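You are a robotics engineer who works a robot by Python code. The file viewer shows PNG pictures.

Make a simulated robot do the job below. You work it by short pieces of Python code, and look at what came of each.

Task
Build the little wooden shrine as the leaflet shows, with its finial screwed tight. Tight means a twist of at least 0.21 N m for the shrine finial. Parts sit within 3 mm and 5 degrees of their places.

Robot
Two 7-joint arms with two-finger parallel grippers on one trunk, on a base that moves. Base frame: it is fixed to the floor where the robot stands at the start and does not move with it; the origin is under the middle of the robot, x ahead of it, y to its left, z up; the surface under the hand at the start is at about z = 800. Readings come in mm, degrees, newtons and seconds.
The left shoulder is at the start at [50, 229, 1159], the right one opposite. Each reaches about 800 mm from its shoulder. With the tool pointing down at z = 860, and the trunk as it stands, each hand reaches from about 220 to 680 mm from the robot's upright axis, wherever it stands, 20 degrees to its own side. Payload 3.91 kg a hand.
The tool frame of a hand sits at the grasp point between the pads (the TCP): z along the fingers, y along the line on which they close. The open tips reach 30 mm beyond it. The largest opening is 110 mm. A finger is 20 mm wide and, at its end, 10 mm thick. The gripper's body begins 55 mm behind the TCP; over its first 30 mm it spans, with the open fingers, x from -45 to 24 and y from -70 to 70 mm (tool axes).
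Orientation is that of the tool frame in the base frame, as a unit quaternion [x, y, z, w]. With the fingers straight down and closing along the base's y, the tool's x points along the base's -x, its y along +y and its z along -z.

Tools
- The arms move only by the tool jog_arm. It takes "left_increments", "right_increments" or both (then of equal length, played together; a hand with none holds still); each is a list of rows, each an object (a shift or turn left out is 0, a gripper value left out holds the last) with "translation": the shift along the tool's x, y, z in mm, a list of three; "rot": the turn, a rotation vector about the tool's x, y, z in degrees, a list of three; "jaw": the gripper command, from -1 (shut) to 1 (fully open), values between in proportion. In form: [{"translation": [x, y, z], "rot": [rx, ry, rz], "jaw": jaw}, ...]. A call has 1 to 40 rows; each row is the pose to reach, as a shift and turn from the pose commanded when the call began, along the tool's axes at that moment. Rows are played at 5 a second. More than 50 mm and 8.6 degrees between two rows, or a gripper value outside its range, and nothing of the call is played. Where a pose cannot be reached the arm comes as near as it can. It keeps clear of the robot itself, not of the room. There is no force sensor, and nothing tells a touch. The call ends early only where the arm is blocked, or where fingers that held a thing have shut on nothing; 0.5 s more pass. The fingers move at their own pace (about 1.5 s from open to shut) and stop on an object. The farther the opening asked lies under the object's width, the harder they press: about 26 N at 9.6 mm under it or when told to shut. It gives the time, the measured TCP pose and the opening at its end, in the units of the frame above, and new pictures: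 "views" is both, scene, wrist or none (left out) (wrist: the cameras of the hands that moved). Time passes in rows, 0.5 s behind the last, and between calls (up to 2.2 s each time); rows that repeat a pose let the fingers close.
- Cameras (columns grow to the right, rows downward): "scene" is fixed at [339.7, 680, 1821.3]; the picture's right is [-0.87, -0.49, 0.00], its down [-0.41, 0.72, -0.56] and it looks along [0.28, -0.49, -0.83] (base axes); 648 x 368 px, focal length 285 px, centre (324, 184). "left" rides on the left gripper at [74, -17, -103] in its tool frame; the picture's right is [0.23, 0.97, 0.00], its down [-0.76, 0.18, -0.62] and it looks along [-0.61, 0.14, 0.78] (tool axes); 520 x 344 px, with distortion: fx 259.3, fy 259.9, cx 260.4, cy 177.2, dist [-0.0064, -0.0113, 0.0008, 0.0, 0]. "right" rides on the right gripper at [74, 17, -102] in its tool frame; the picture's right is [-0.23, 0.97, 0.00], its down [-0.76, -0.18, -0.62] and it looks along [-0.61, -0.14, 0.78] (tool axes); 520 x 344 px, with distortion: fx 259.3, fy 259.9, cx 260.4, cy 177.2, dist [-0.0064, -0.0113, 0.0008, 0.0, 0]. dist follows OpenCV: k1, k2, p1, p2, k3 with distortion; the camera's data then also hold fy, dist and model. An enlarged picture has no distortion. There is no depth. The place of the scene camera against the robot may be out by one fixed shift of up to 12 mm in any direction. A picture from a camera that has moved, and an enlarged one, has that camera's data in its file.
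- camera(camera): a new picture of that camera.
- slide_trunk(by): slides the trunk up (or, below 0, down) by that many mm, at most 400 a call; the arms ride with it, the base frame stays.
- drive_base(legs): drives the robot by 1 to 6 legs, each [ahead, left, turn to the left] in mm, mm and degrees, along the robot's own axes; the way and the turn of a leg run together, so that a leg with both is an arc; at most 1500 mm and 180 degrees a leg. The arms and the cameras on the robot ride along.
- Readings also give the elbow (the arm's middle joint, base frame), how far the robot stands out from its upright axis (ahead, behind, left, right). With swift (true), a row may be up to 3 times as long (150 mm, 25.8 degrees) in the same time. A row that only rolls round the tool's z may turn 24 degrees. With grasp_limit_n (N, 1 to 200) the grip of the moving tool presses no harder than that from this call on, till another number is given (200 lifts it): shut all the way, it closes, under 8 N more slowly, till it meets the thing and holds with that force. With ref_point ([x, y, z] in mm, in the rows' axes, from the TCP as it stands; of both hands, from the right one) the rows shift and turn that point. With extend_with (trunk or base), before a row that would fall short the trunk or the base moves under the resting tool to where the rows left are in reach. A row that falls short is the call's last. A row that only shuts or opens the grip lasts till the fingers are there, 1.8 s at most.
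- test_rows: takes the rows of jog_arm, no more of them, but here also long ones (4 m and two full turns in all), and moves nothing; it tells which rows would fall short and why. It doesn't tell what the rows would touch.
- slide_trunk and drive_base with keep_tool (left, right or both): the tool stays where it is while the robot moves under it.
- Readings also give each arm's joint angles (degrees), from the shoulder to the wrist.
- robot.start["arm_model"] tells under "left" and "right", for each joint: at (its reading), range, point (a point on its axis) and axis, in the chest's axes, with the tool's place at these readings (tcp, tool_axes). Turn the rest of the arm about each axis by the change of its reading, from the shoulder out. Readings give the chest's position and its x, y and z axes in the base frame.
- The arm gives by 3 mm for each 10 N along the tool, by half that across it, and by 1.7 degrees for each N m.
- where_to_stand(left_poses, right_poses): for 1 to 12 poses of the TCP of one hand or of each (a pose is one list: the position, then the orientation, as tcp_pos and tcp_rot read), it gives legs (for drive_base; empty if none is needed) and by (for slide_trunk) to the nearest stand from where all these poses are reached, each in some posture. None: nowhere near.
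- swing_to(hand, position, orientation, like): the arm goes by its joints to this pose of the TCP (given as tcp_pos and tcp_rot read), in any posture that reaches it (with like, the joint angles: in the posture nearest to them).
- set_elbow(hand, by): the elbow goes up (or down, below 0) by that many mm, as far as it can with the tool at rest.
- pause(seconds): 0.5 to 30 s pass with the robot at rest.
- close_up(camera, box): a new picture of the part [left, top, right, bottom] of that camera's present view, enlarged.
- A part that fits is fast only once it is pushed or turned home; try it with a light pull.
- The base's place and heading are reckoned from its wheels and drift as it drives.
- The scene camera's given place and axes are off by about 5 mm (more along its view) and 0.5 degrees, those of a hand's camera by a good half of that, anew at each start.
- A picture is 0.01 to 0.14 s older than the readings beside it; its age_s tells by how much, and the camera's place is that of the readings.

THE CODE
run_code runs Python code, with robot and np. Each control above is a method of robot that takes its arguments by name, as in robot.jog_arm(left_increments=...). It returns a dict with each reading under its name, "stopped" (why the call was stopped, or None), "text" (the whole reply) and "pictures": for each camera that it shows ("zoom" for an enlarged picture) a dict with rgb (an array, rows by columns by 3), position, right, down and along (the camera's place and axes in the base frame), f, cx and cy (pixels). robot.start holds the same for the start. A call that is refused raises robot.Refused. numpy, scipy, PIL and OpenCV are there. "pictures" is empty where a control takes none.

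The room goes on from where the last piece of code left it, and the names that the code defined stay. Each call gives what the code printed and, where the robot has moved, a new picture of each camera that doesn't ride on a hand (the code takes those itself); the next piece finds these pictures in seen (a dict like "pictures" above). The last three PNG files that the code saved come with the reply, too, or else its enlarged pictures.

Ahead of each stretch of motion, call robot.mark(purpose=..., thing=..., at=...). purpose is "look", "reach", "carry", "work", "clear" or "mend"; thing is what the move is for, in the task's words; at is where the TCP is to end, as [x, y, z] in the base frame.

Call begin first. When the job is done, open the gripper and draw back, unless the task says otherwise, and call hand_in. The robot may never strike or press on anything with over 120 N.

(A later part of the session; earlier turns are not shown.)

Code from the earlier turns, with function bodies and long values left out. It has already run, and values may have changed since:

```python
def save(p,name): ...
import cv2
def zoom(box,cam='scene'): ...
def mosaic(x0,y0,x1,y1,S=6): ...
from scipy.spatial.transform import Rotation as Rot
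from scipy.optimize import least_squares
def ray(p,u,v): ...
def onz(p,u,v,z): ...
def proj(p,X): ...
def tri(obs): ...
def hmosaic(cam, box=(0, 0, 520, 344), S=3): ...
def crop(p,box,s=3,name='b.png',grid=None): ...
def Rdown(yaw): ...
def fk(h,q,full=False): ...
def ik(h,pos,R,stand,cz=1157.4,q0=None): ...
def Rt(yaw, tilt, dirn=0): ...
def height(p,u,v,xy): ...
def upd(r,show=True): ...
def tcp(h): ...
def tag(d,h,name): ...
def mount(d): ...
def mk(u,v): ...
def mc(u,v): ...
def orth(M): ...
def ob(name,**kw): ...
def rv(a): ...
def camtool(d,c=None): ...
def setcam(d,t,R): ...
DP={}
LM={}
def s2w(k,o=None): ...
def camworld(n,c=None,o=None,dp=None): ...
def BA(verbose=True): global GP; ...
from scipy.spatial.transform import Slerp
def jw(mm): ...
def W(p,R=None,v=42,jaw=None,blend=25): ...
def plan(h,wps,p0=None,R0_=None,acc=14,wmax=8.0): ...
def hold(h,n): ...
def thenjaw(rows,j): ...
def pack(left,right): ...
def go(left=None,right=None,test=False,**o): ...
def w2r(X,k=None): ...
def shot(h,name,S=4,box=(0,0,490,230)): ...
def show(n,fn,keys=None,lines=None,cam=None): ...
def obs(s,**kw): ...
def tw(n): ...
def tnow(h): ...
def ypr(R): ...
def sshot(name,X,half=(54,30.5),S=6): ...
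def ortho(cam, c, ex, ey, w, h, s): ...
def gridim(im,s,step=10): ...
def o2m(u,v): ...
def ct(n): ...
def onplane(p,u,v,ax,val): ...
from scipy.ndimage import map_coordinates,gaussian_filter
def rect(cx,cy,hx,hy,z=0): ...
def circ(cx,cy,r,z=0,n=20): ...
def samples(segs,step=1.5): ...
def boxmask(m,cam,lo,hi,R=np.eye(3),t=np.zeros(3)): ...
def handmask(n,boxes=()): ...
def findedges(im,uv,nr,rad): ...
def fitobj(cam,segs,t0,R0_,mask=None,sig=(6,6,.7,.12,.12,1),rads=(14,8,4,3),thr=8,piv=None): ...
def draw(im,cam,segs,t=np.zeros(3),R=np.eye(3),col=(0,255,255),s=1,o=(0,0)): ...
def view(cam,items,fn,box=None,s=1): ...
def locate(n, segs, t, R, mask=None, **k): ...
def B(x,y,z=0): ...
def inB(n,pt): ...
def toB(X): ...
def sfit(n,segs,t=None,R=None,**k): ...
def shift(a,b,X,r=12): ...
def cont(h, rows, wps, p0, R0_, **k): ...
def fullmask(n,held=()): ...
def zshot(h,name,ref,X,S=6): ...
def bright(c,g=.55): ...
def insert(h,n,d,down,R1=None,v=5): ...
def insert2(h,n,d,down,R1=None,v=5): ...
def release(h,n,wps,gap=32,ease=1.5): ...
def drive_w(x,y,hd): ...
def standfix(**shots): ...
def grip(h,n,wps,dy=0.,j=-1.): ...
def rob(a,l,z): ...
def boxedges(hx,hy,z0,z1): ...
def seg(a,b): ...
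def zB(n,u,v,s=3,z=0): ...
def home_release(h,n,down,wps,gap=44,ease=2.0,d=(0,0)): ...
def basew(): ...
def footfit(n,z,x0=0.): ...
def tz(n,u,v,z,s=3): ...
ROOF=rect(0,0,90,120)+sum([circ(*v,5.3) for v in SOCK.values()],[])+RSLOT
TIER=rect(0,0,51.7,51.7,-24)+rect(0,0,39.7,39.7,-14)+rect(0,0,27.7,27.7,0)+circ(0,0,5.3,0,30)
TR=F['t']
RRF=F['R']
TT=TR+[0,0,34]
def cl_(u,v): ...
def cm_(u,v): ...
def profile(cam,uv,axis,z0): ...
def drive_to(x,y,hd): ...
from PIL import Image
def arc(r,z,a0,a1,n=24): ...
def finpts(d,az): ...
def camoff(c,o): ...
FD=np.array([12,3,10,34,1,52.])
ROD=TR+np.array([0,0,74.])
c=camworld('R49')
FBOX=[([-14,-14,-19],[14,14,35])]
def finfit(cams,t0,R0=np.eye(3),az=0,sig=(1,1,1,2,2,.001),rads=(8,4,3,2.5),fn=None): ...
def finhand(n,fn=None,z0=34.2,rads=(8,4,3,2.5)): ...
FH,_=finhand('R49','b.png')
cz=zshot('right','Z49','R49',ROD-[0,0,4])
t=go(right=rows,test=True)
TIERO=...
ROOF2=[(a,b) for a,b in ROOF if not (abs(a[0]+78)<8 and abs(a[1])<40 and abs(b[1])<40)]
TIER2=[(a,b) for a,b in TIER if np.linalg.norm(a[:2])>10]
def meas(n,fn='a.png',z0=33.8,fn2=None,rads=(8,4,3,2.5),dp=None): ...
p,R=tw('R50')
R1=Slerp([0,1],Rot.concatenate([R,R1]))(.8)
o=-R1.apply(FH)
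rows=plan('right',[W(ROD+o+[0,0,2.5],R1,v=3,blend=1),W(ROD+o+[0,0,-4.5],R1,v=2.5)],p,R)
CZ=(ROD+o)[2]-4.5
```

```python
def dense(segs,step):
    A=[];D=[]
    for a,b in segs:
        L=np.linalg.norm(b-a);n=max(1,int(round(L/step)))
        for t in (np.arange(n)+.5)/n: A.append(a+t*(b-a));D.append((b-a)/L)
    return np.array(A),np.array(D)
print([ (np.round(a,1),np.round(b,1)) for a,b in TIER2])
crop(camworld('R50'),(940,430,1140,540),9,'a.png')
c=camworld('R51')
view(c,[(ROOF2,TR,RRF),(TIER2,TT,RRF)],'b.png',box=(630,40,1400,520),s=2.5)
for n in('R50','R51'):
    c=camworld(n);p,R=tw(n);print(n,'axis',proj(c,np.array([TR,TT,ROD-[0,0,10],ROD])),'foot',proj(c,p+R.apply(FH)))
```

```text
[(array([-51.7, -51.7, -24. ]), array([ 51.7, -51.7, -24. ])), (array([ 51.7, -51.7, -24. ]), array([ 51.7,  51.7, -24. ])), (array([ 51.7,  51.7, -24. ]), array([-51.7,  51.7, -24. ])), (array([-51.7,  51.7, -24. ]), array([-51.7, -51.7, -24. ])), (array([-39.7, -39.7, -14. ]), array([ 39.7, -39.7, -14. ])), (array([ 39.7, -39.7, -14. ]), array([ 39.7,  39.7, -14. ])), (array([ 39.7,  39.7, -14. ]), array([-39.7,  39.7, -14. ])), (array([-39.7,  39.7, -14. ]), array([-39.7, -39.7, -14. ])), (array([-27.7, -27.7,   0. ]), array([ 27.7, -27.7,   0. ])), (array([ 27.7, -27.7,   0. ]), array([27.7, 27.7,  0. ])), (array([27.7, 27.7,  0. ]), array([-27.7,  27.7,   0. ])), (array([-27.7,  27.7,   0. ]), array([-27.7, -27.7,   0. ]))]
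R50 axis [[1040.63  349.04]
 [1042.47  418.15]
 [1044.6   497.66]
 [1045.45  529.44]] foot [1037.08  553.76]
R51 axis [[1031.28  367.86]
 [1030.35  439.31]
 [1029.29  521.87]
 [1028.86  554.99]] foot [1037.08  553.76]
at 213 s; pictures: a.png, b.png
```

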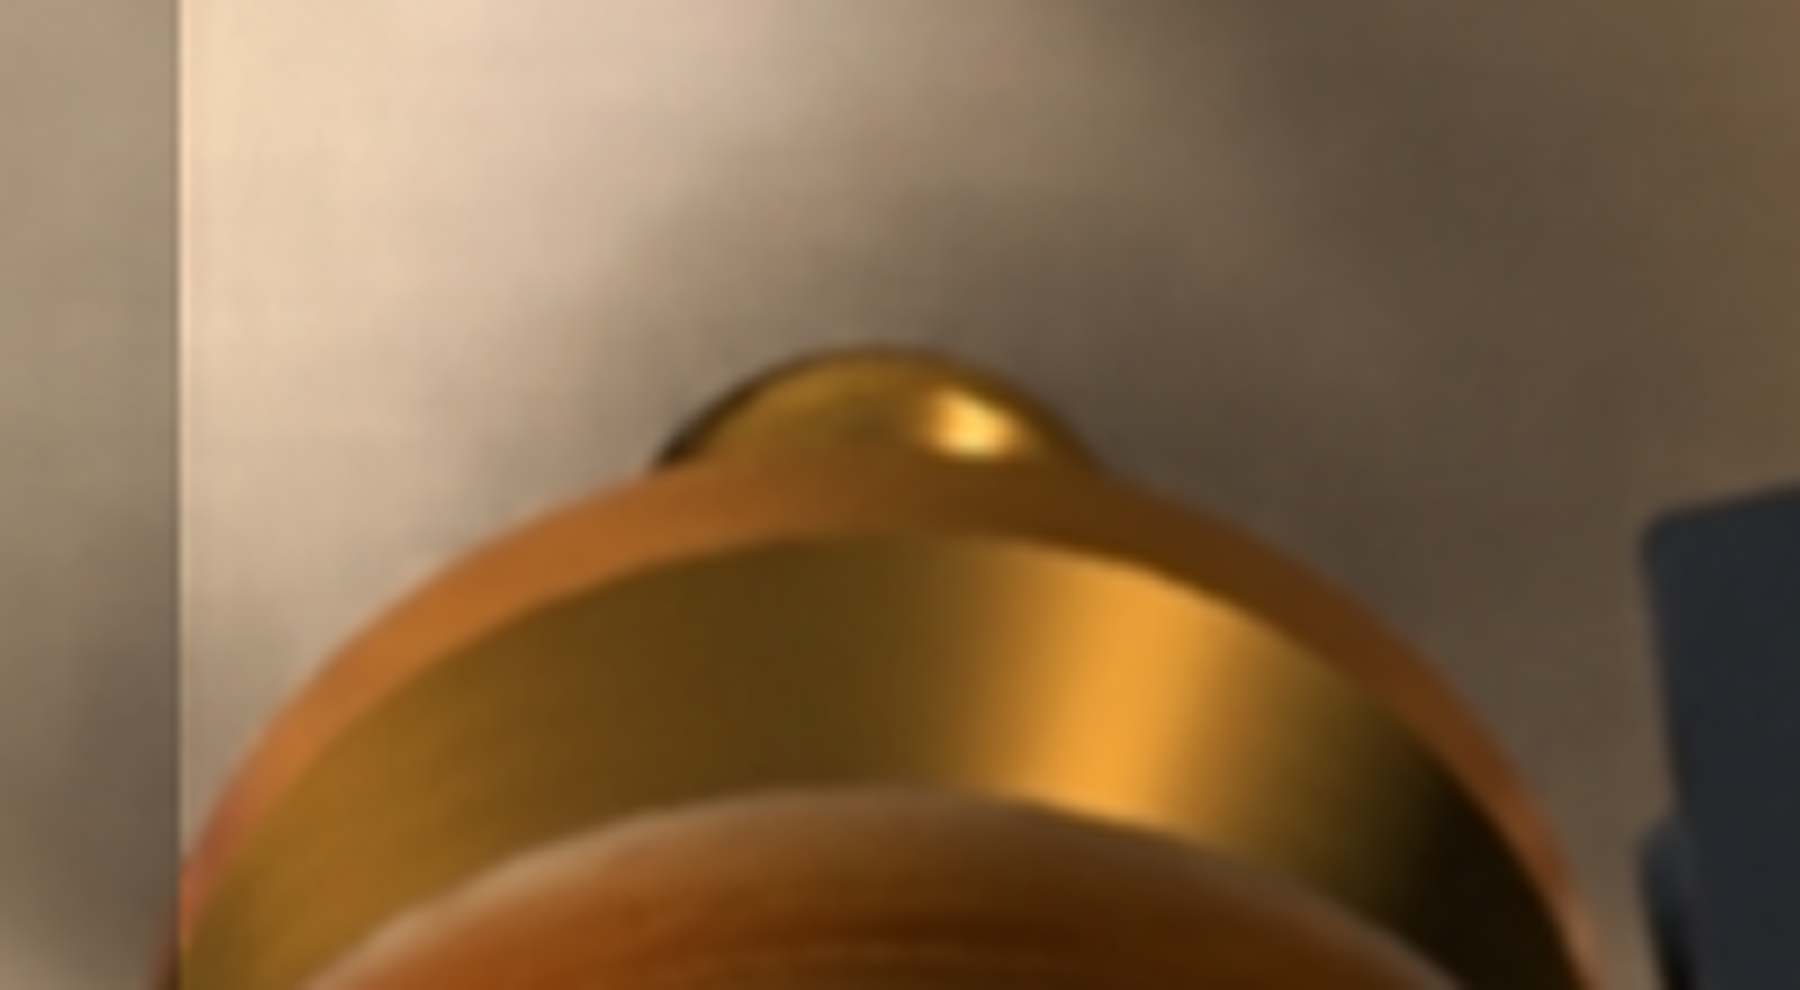

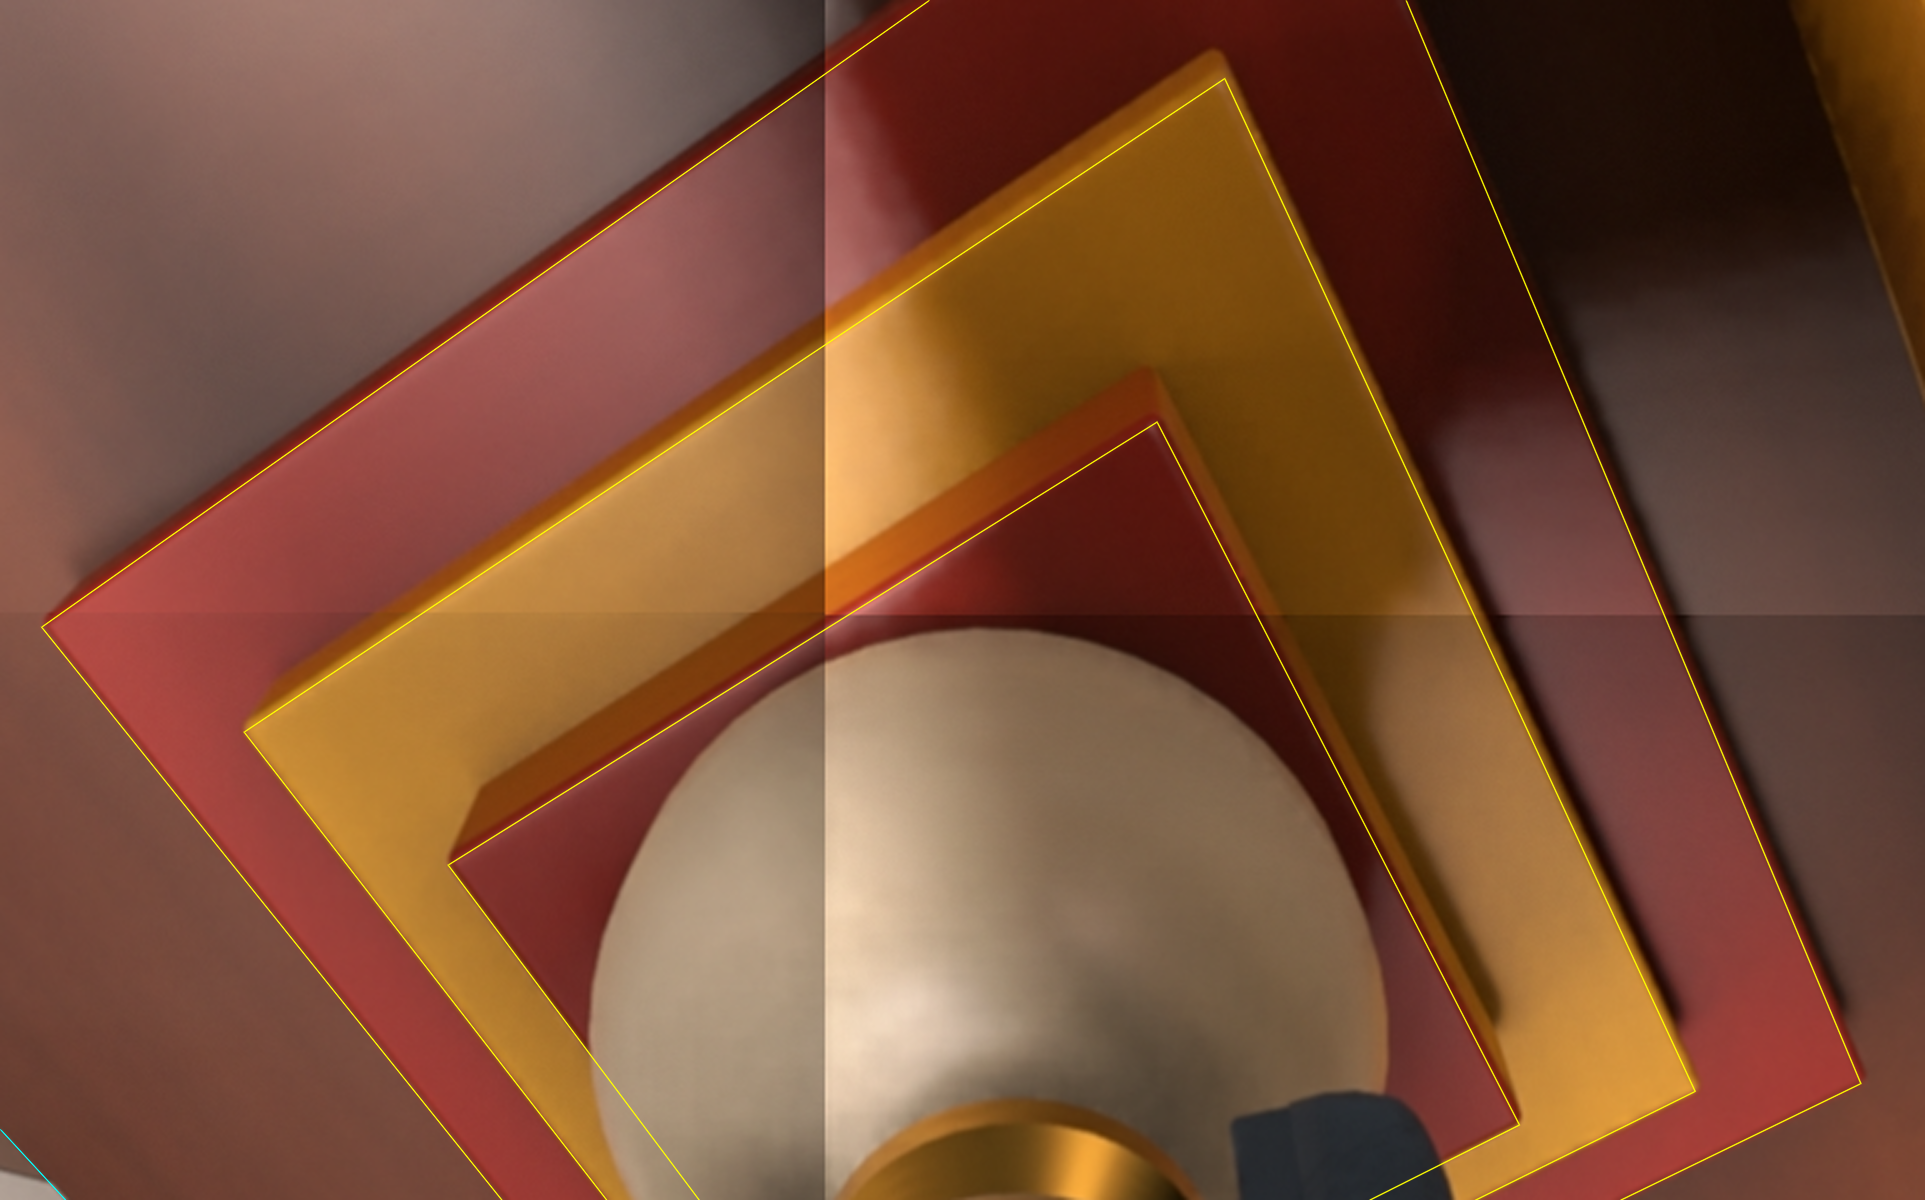

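```python
robot.mark(purpose='mend',thing='shrine finial',at=[float(x) for x in ROD+[0,0,31]])
def row(t=(0,0,0),rz=0.,j=-1.,r=None): return dict(translation=[float(x) for x in t],rot=[0.,0.,float(rz)] if r is None else [float(x) for x in r],jaw=float(j))
rows=[row((0,0,-3.2)),row((.05,-.5,-5.8)),row((.17,-1.65,-5.8)),row((.17,-1.65,-3.8)),row((.17,-1.65,-1.8)),row((.17,-1.65,-.5))]
r=go(right=rows);CZ+=.5
def meas(n,fn='a.png',z0=33.8,fn2=None,rads=(8,4,3,2.5),dp=None):
    shot('right',n);DP[n]=np.array([1.2,-.6,1.2,.15,.15,0]) if dp is None else dp.copy();m=handmask(n,FBOX)
    locate(n,ROOF2+TIERO,TR,RRF,m,rads=(14,8),sig=(2,2,2,.05,.05,.7))
    locate(n,ROOF2,TR,RRF,m,rads=(5,3,2.5),sig=(1.5,1.5,1.5,.2,.2,.5))
    c=camworld(n);m2=m.copy();u,v=proj(c,TT+[0,0,13]);rr=np.linalg.norm(proj(c,TT+[0,0,13]+26.5*np.array(c['right']))-[u,v]);cv2.circle(m2,(int(u),int(v)),int(rr),1,-1)
    T=fitobj(c,TIER2,TT,RRF,m2,rads=(8,4,3),sig=(1,1,.5,.1,.1,3))
    fh,x=finhand(n,fn2,z0,rads);p,R=tw(n);print(' foot - rod',p+R.apply(fh)-ROD,' tcp - rod',p-ROD,'rod in tool',R.inv().apply(ROD-p))
    if fn: view(c,[(ROOF2,TR,RRF),(TIER2,TT,RRF)],fn)
    return fh
fh=meas('R52',fn2='b.png');print('commanded z - rod',CZ-ROD[2])
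```

```text
6 rows
t 214.8 stopped: None base [232.2, 424.0, 16.2] chest [230.6, 422.1, 1161.9]
  left [ 445.3  756.7 1124. ] ypr [16.21 -0.06 -0.36] gap 67.8 q [ 112.   70.  -79.  130.  -63.  108. -114.]
  right [ 671.7  496.5 1101.6] ypr [72.02  0.29 -0.21] gap 26.5 q [ 106.   22.  -87.   92.  -75.   99. -164.]
 fit n 398 med|e| 0.93 inl 0.67 x [ 0.69 -0.63  1.03 -0.07 -0.09  0.  ]
 tool [ 692.26  493.51 1101.77] [70.11  0.17  0.09] DP [ 0.65 -0.11  0.17  0.21  0.24 -0.  ]
 fit n 149 med|e| 0.22 inl 0.89 x [ 0.28  0.14 -0.3  -0.04  0.15 -0.  ]
 tool [ 691.71  493.3  1102.06] [70.11  0.08 -0.04] DP [ 0.11 -0.34  0.46  0.26  0.09 -0.  ]
 fit n 243 med|e| 0.39 inl 0.74 x [-0.47 -0.2   0.59 -0.01 -0.04  0.13]
 finfit [ 0.07 -0.05 -0.11  0.25  0.05  0.  ] n 160 med 0.21 foot [ 0.09 -0.12 33.69]
 foot - rod [ 0.25 -0.29 -3.42]  tcp - rod [ 0.15 -0.11 30.27] rod in tool [-0.09  0.2  30.27]
commanded z - rod 29.743153289241945
at 215 s; pictures: scene, b.png, a.png
```

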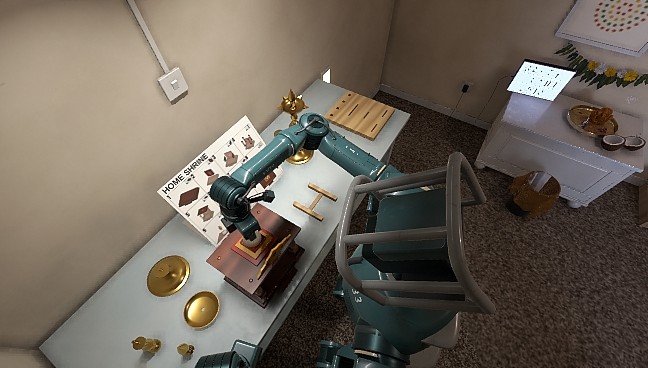

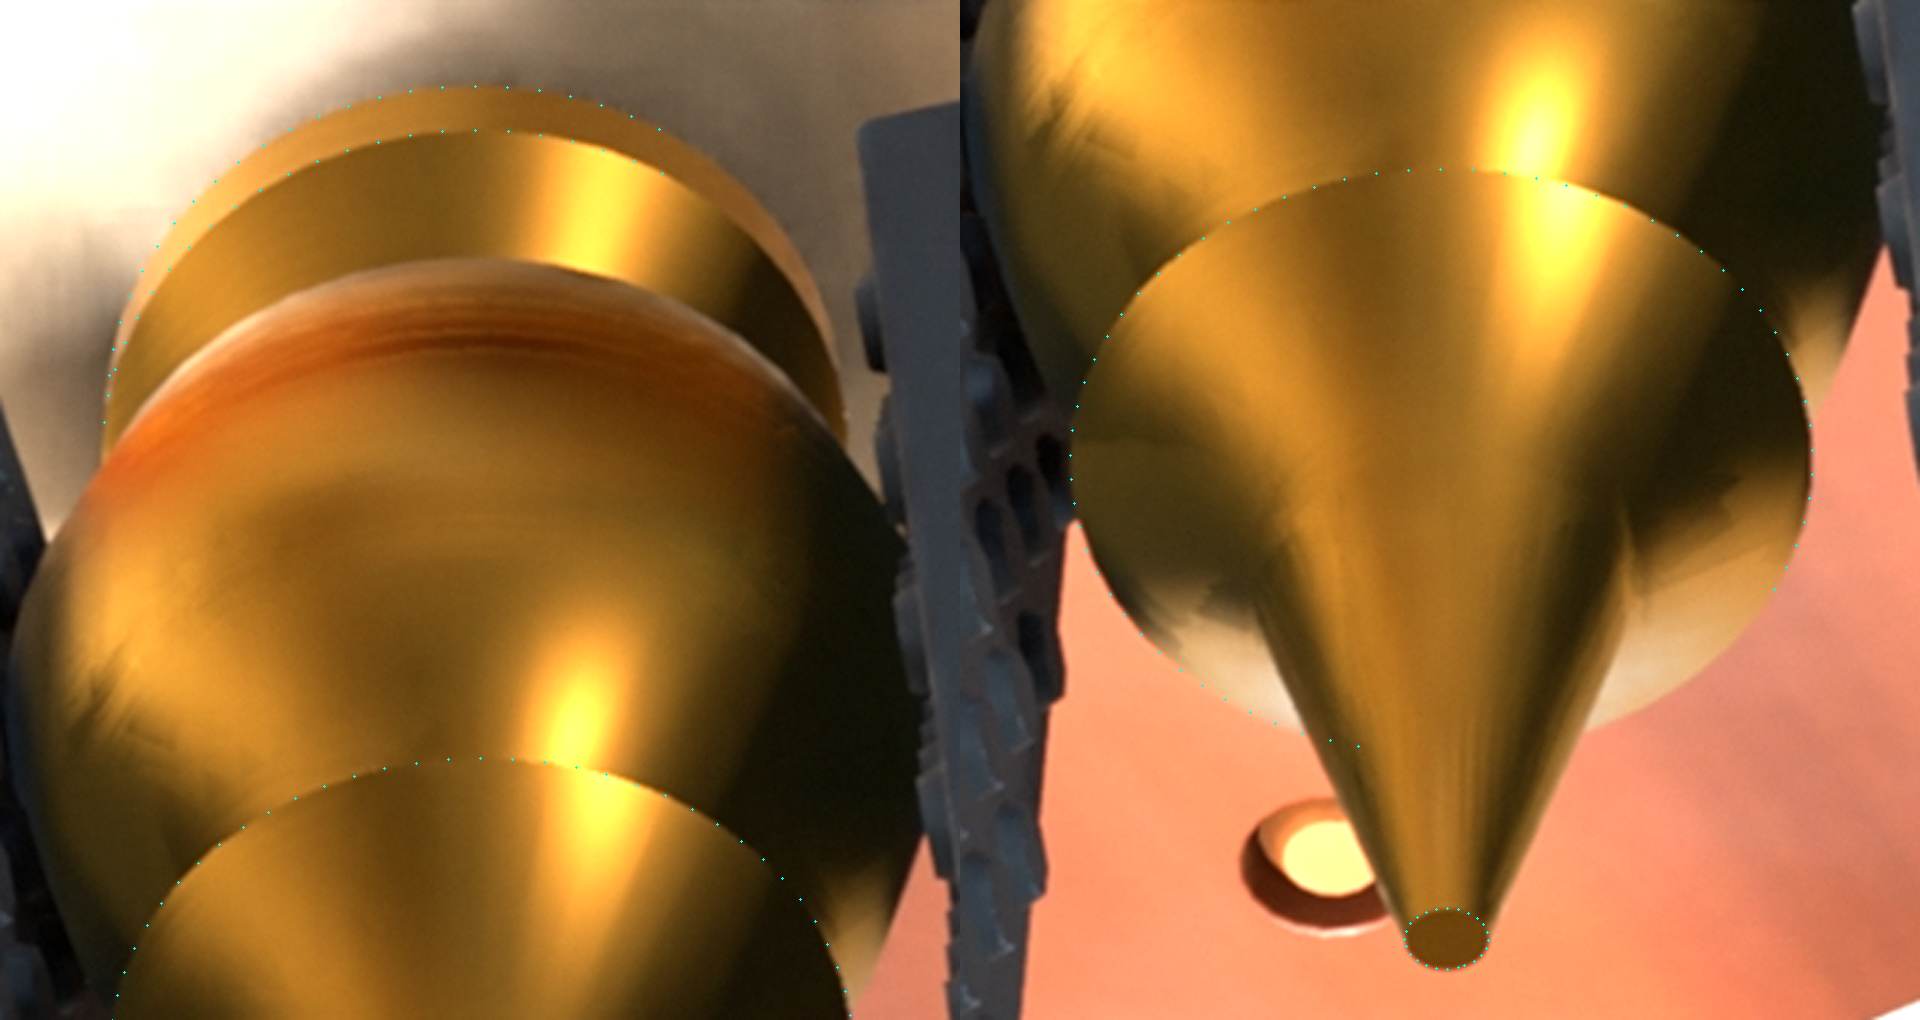

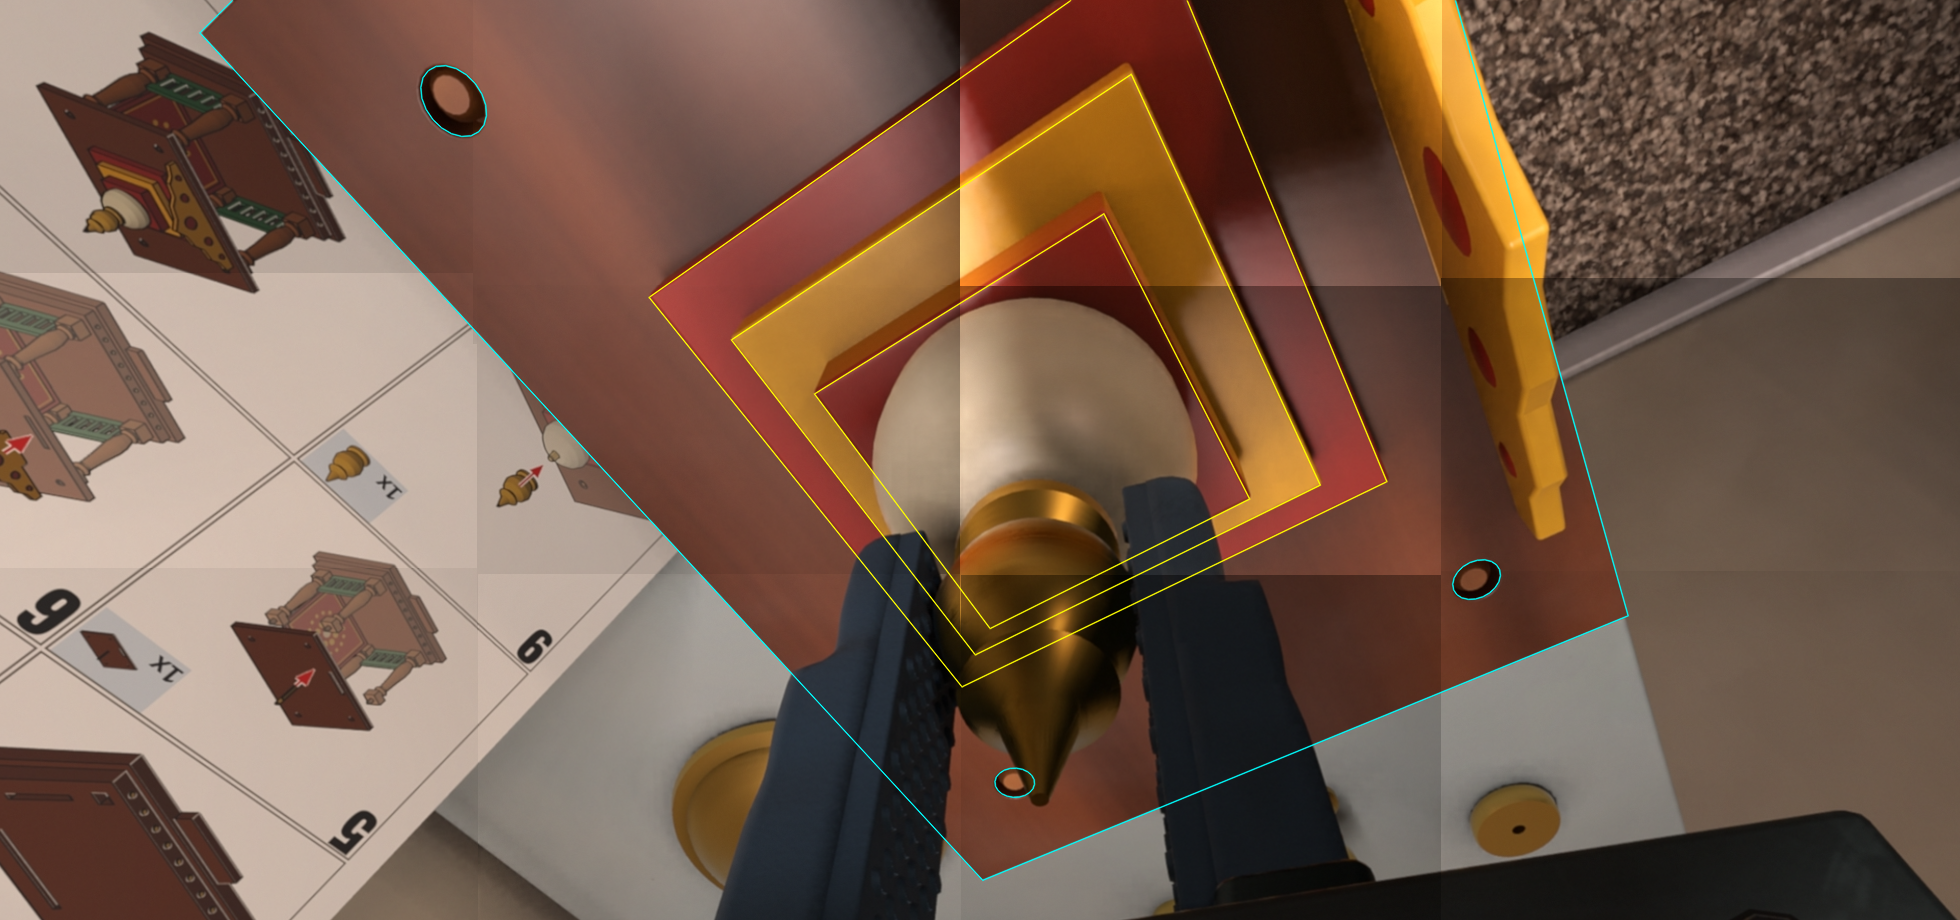

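```python
robot.mark(purpose='carry',thing='shrine finial',at=[float(x) for x in ROD+[0,0,26]])
r=go(right=[row((0,0,2)),row((0,0,4))]);CZ-=4
fh=meas('R53',fn2='b.png');print('commanded z - rod',CZ-ROD[2])
```

```text
2 rows
t 215.4 stopped: None base [232.2, 424.0, 16.2] chest [230.3, 422.1, 1162.0]
  left [ 445.   756.7 1124.2] ypr [16.21 -0.06 -0.36] gap 67.8 q [ 112.   70.  -79.  130.  -63.  108. -114.]
  right [ 671.   495.8 1100.3] ypr [72.02  0.13 -0.19] gap 26.5 q [ 106.   22.  -87.   92.  -75.   98. -164.]
 fit n 399 med|e| 0.84 inl 0.72 x [-0.15 -0.88  0.99 -0.06 -0.1  -0.02]
 tool [ 692.4   493.11 1100.51] [70.14  0.02  0.12] DP [1.5  0.19 0.21 0.2  0.25 0.02]
 fit n 148 med|e| 0.25 inl 0.91 x [ 0.27  0.16 -0.28 -0.02  0.13  0.02]
 tool [ 691.9   492.93 1100.79] [70.12 -0.04  0.  ] DP [ 1.01 -0.01  0.49  0.22  0.13  0.  ]
 fit n 243 med|e| 0.42 inl 0.7 x [-0.47 -0.28  0.58 -0.01 -0.05  0.12]
 finfit [ 0.1  -0.04 -0.07 -0.16 -0.16 -0.  ] n 157 med 0.18 foot [ 0.05  0.01 33.73]
 foot - rod [ 0.32 -0.51 -4.74]  tcp - rod [ 0.34 -0.49 29.  ] rod in tool [-0.32  0.49 29.  ]
commanded z - rod 25.743153289241945
at 215 s; pictures: scene, b.png, a.png
```

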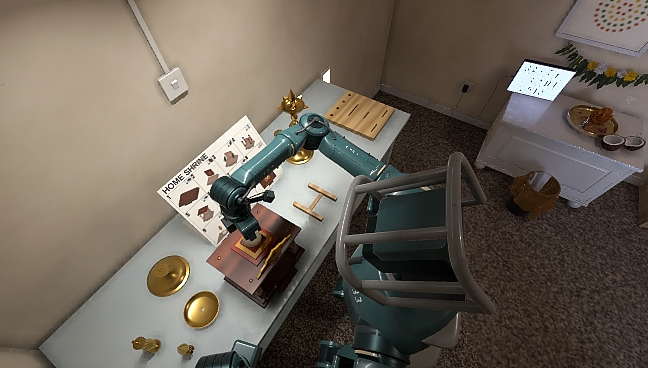

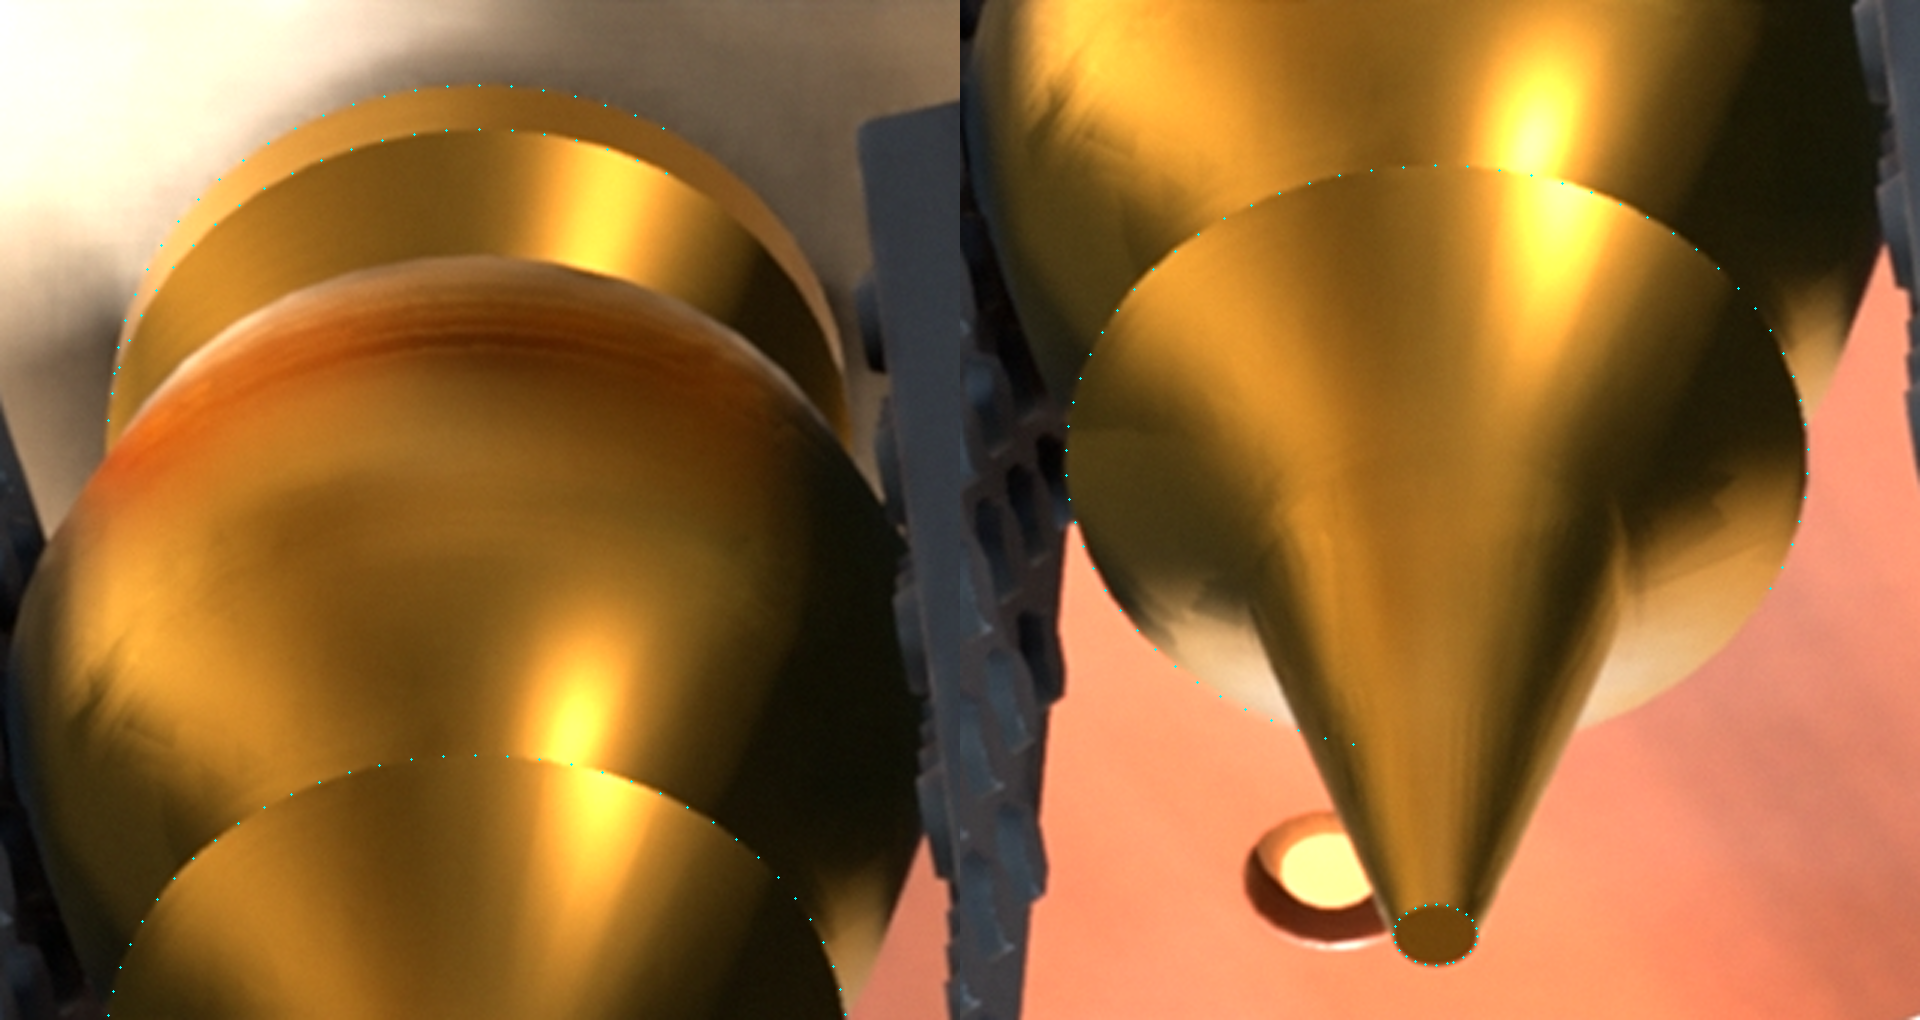

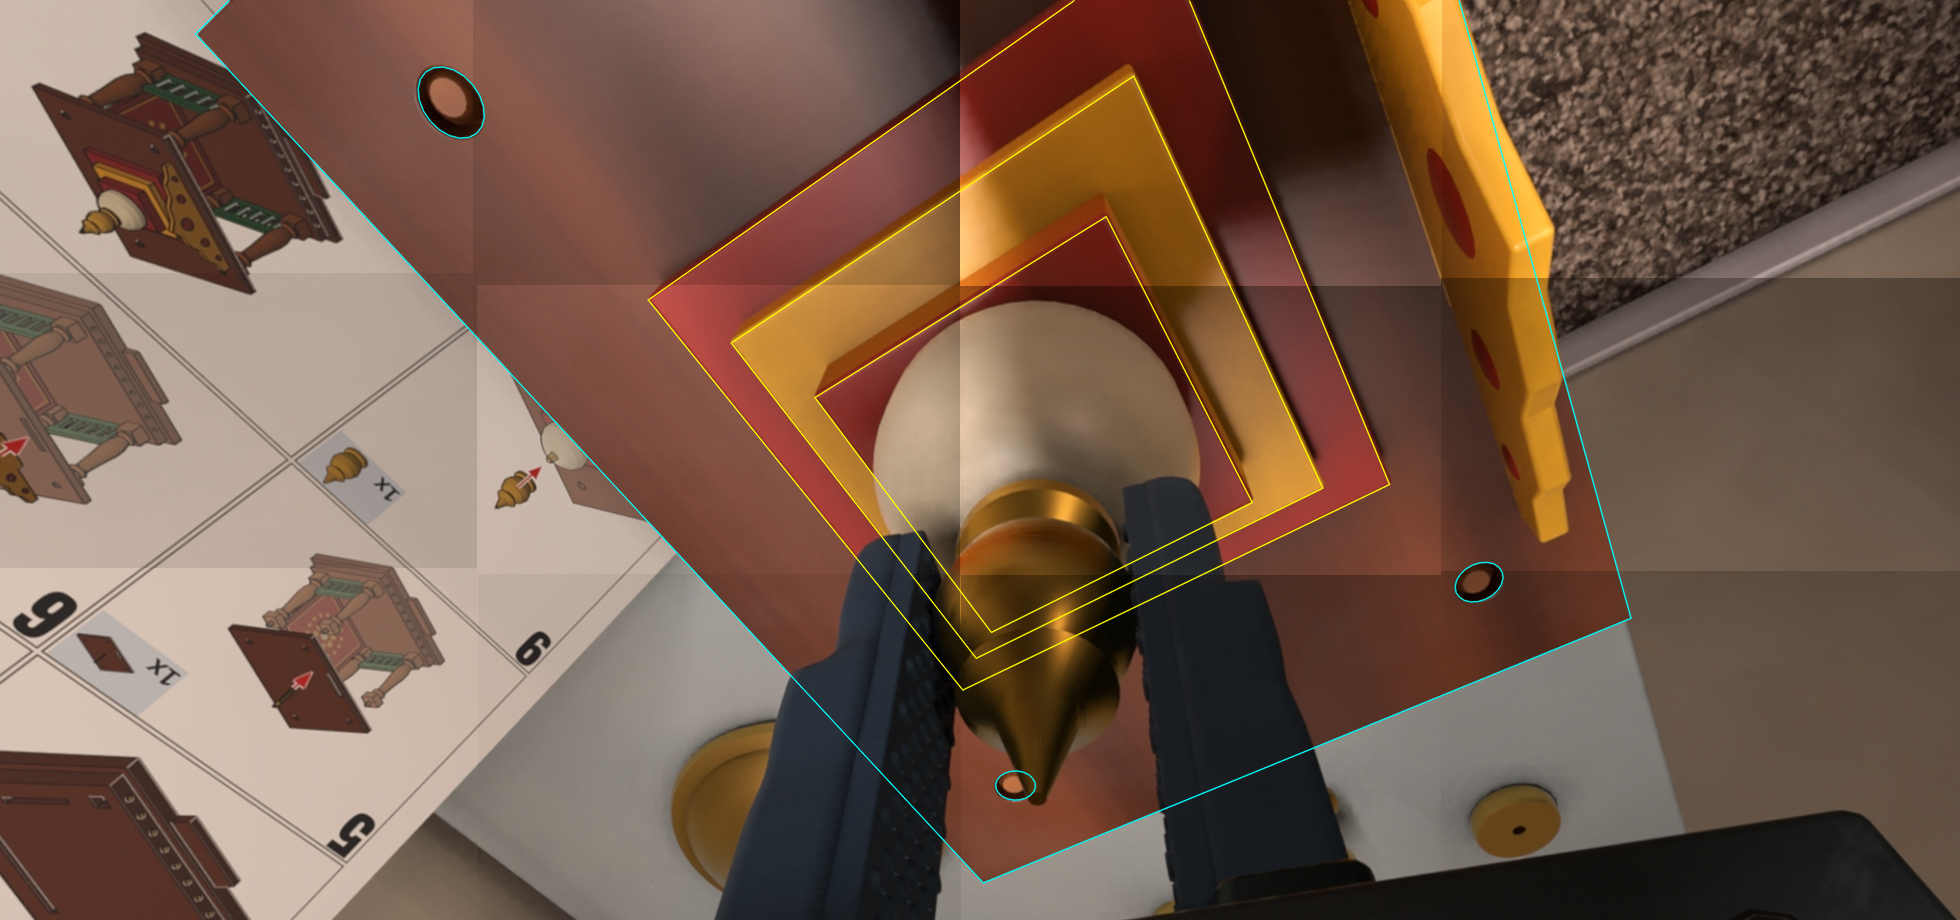

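```python
robot.mark(purpose='work',thing='shrine finial',at=[float(x) for x in ROD+[0,0,24]])
def angs(total,vmax=23.5):
    s=np.sign(total);T=abs(total);n=2
    while True:
        w=np.minimum(np.minimum(np.arange(1,n+1),np.arange(n,0,-1))*.55,1.)
        if T/w.sum()<=vmax: break
        n+=1
    return s*np.cumsum(w)*T/w.sum()
A=angs(328);print(np.round(A))
rows=[row((0,0,0),a) for a in A]
t=go(right=rows,test=True)
if 'every row' in t['text']:
    r=go(right=rows);TURN=328
    fh=meas('R54',fn2='b.png');print('commanded z - rod',CZ-ROD[2])
```

```text
[ 13.  36.  59.  83. 106. 129. 152. 176. 199. 222. 245. 269. 292. 315. 328.]
15 rows: every row is in reach
15 rows
t 218.8 stopped: None base [232.2, 424.0, 16.2] chest [230.3, 422.2, 1162.0]
  left [ 444.9  756.9 1124. ] ypr [16.21 -0.06 -0.36] gap 67.8 q [ 112.   70.  -79.  130.  -63.  108. -114.]
  right [ 672.3  496.1 1099.8] ypr [103.9    0.14   0.18] gap 26.5 q [ 136.   13. -127.   93.  -43.   71.  148.]
 fit n 339 med|e| 0.42 inl 0.84 x [ 1.14 -0.63  1.64  0.02  0.02 -0.14]
 tool [ 692.19  493.24 1099.36] [102.13  -0.02   0.27] DP [-0.    0.01 -0.44  0.13  0.13  0.14]
 fit n 81 med|e| 0.03 inl 0.94 x [ 0.12 -0.37 -0.37  0.05  0.01  0.  ]
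 tool [ 692.06  493.7  1099.72] [102.13   0.03   0.28] DP [-0.15  0.47 -0.08  0.08  0.12  0.13]
 fit n 234 med|e| 0.44 inl 0.91 x [-0.17  0.37  0.57  0.08  0.01  0.06]
 finfit [ 0.09 -0.03 -0.1   0.03 -0.11 -0.  ] n 155 med 0.21 foot [ 0.06 -0.04 33.69]
 foot - rod [ 0.4   0.18 -5.76]  tcp - rod [ 0.51  0.29 27.93] rod in tool [ 0.16  0.42 27.94]
commanded z - rod 25.743153289241945
at 219 s; pictures: scene, b.png, a.png
```

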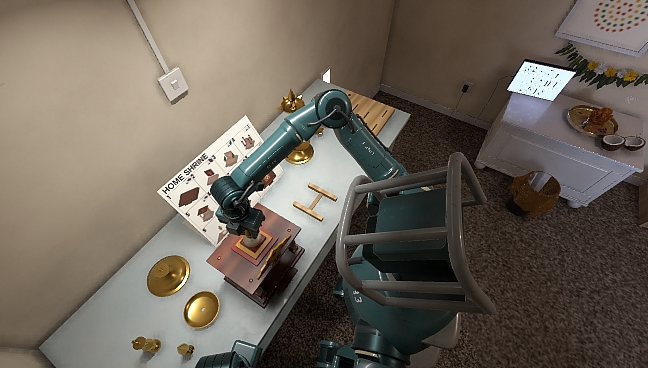

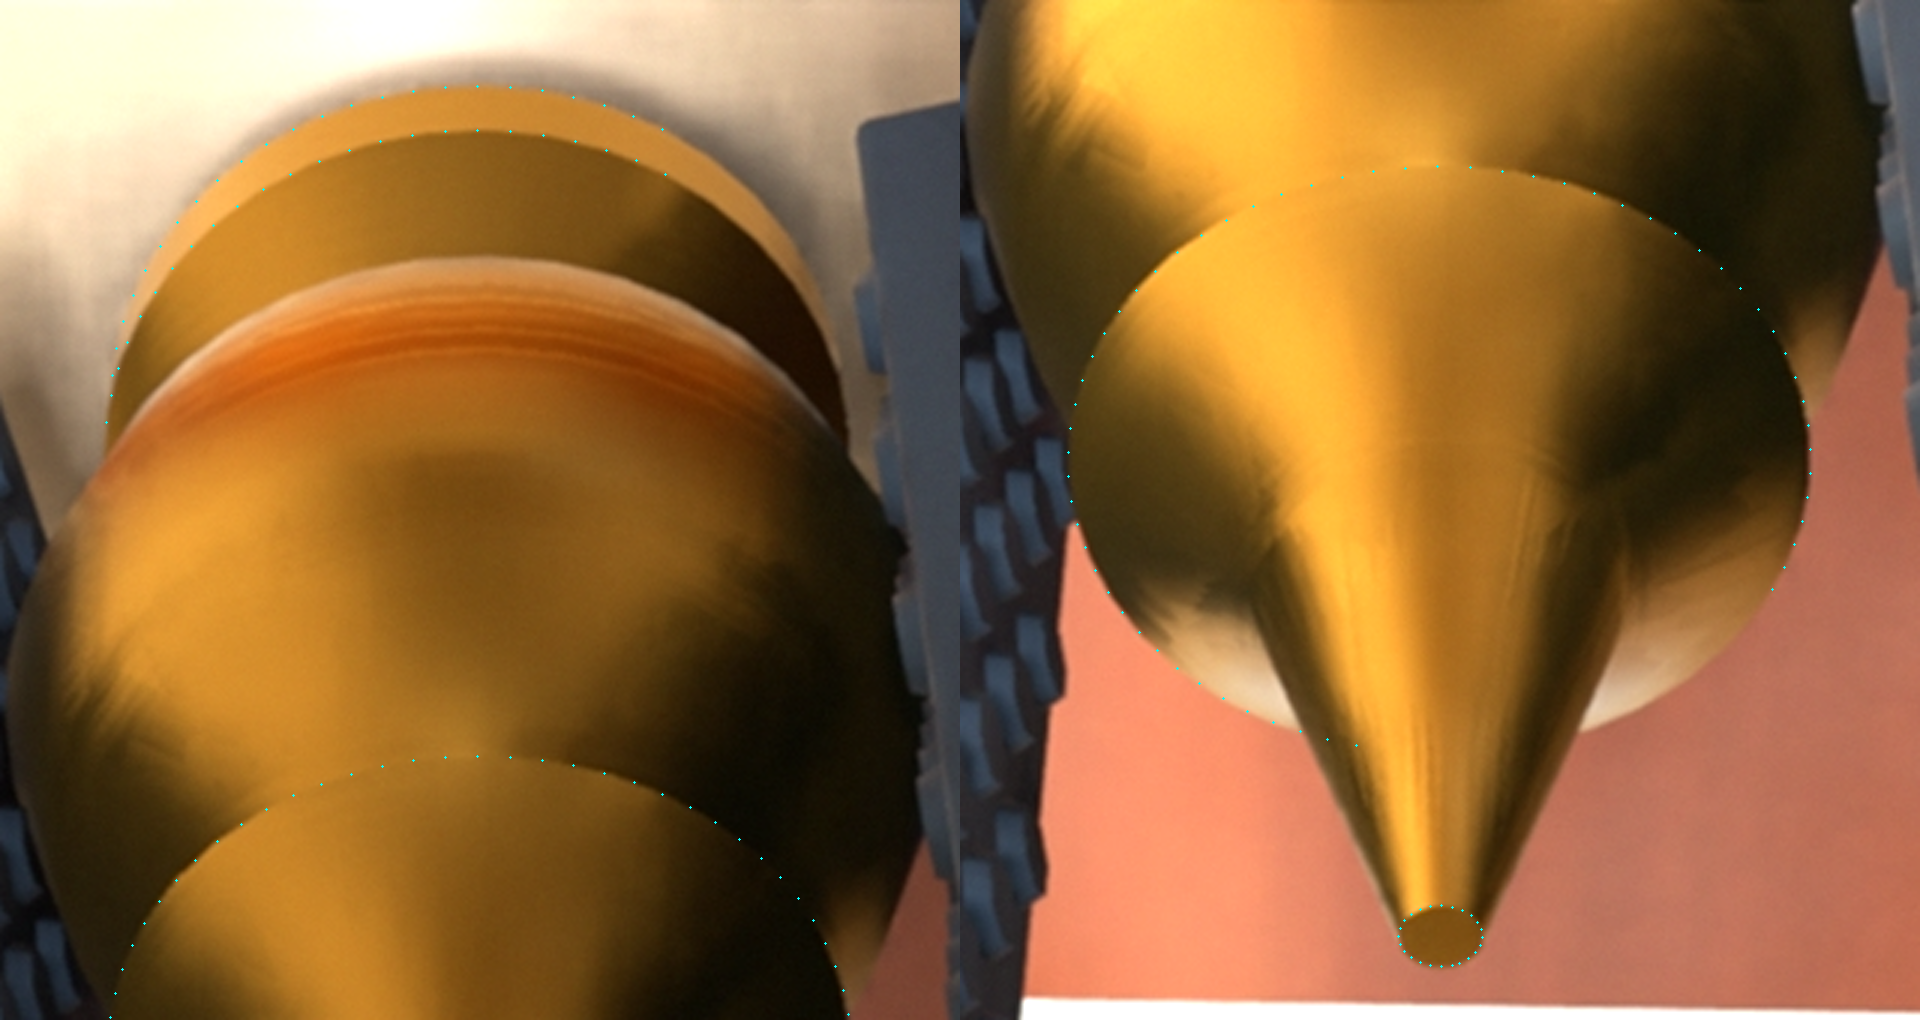

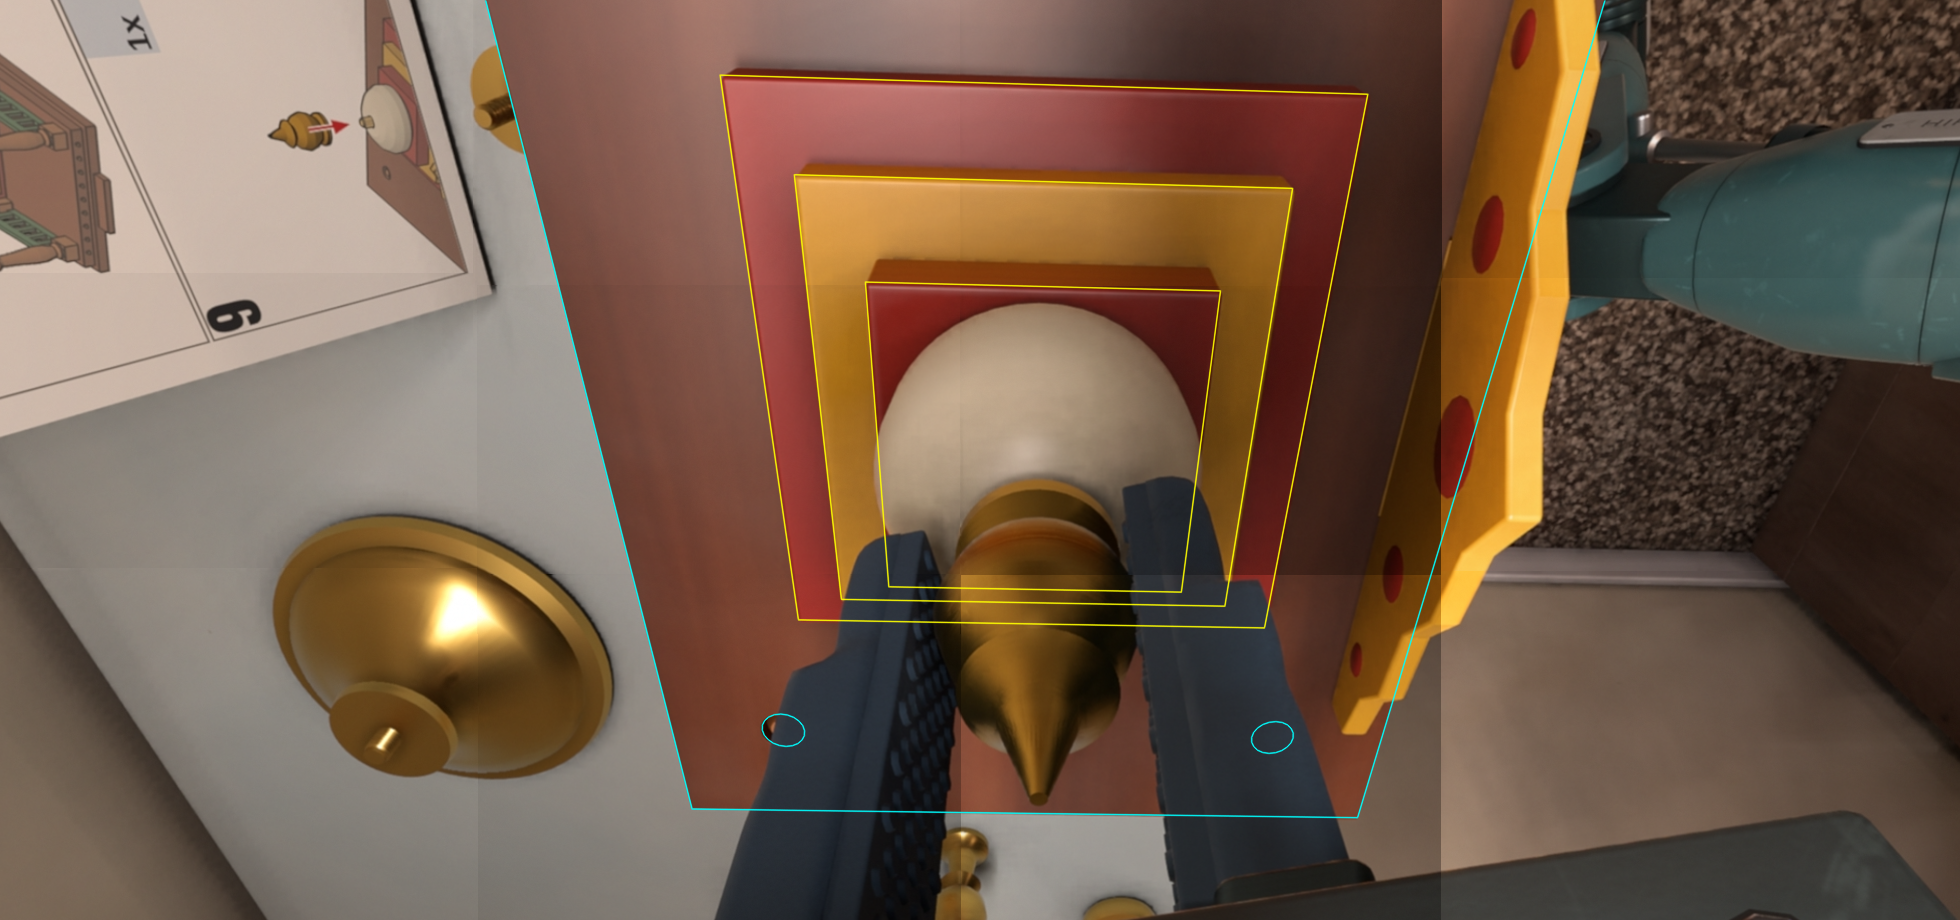

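```python
JO=jw(37)
rows=[row((0,0,-1.7)),row((0,0,-1.7),0,JO)]+[row((0,0,-1.7),a,JO) for a in angs(-306)]
print(len(rows))
t=go(right=rows,test=True)
if 'every row' in t['text']:
    r=go(right=rows);CZ+=1.7
    fh=meas('R55',fn2='b.png',rads=(14,8,4,3,2.5));print('commanded z - rod',CZ-ROD[2])
```

```text
16
16 rows: every row is in reach
16 rows
t 222.5 stopped: None base [232.2, 424.0, 16.2] chest [231.8, 421.9, 1160.1]
  left [ 445.2  756.7 1124. ] ypr [16.21 -0.06 -0.36] gap 67.8 q [ 112.   69.  -79.  130.  -63.  108. -114.]
  right [ 671.9  496.4 1099.9] ypr [50.16  0.    0.  ] gap 36.4 q [ 106.   22.  -88.   93.  -74.   98. -142.]
 fit n 417 med|e| 0.74 inl 0.73 x [ 1.46 -0.56  1.29  0.19  0.01  0.14]
 tool [ 691.52  493.79 1099.81] [48.11  0.12  0.08] DP [-0.3   0.25 -0.09 -0.04  0.14 -0.14]
 fit n 179 med|e| 0.15 inl 0.98 x [ 0.16  0.09 -0.01 -0.02  0.13  0.02]
 tool [ 691.12  493.67 1099.81] [48.09  0.01 -0.01] DP [-0.69  0.12 -0.09 -0.02  0.   -0.16]
 fit n 235 med|e| 0.41 inl 0.76 x [-0.27 -0.23  0.17  0.06  0.05 -0.01]
 finfit [-0.1  -0.49 -0.02 -0.06  0.01  0.  ] n 161 med 0.19 foot [-0.09 -0.47 33.78]
 foot - rod [-0.03  0.01 -5.75]  tcp - rod [-0.44  0.26 28.02] rod in tool [-0.1  -0.5  28.02]
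commanded z - rod 27.44315328924199
at 222 s; pictures: scene, b.png, a.png
```

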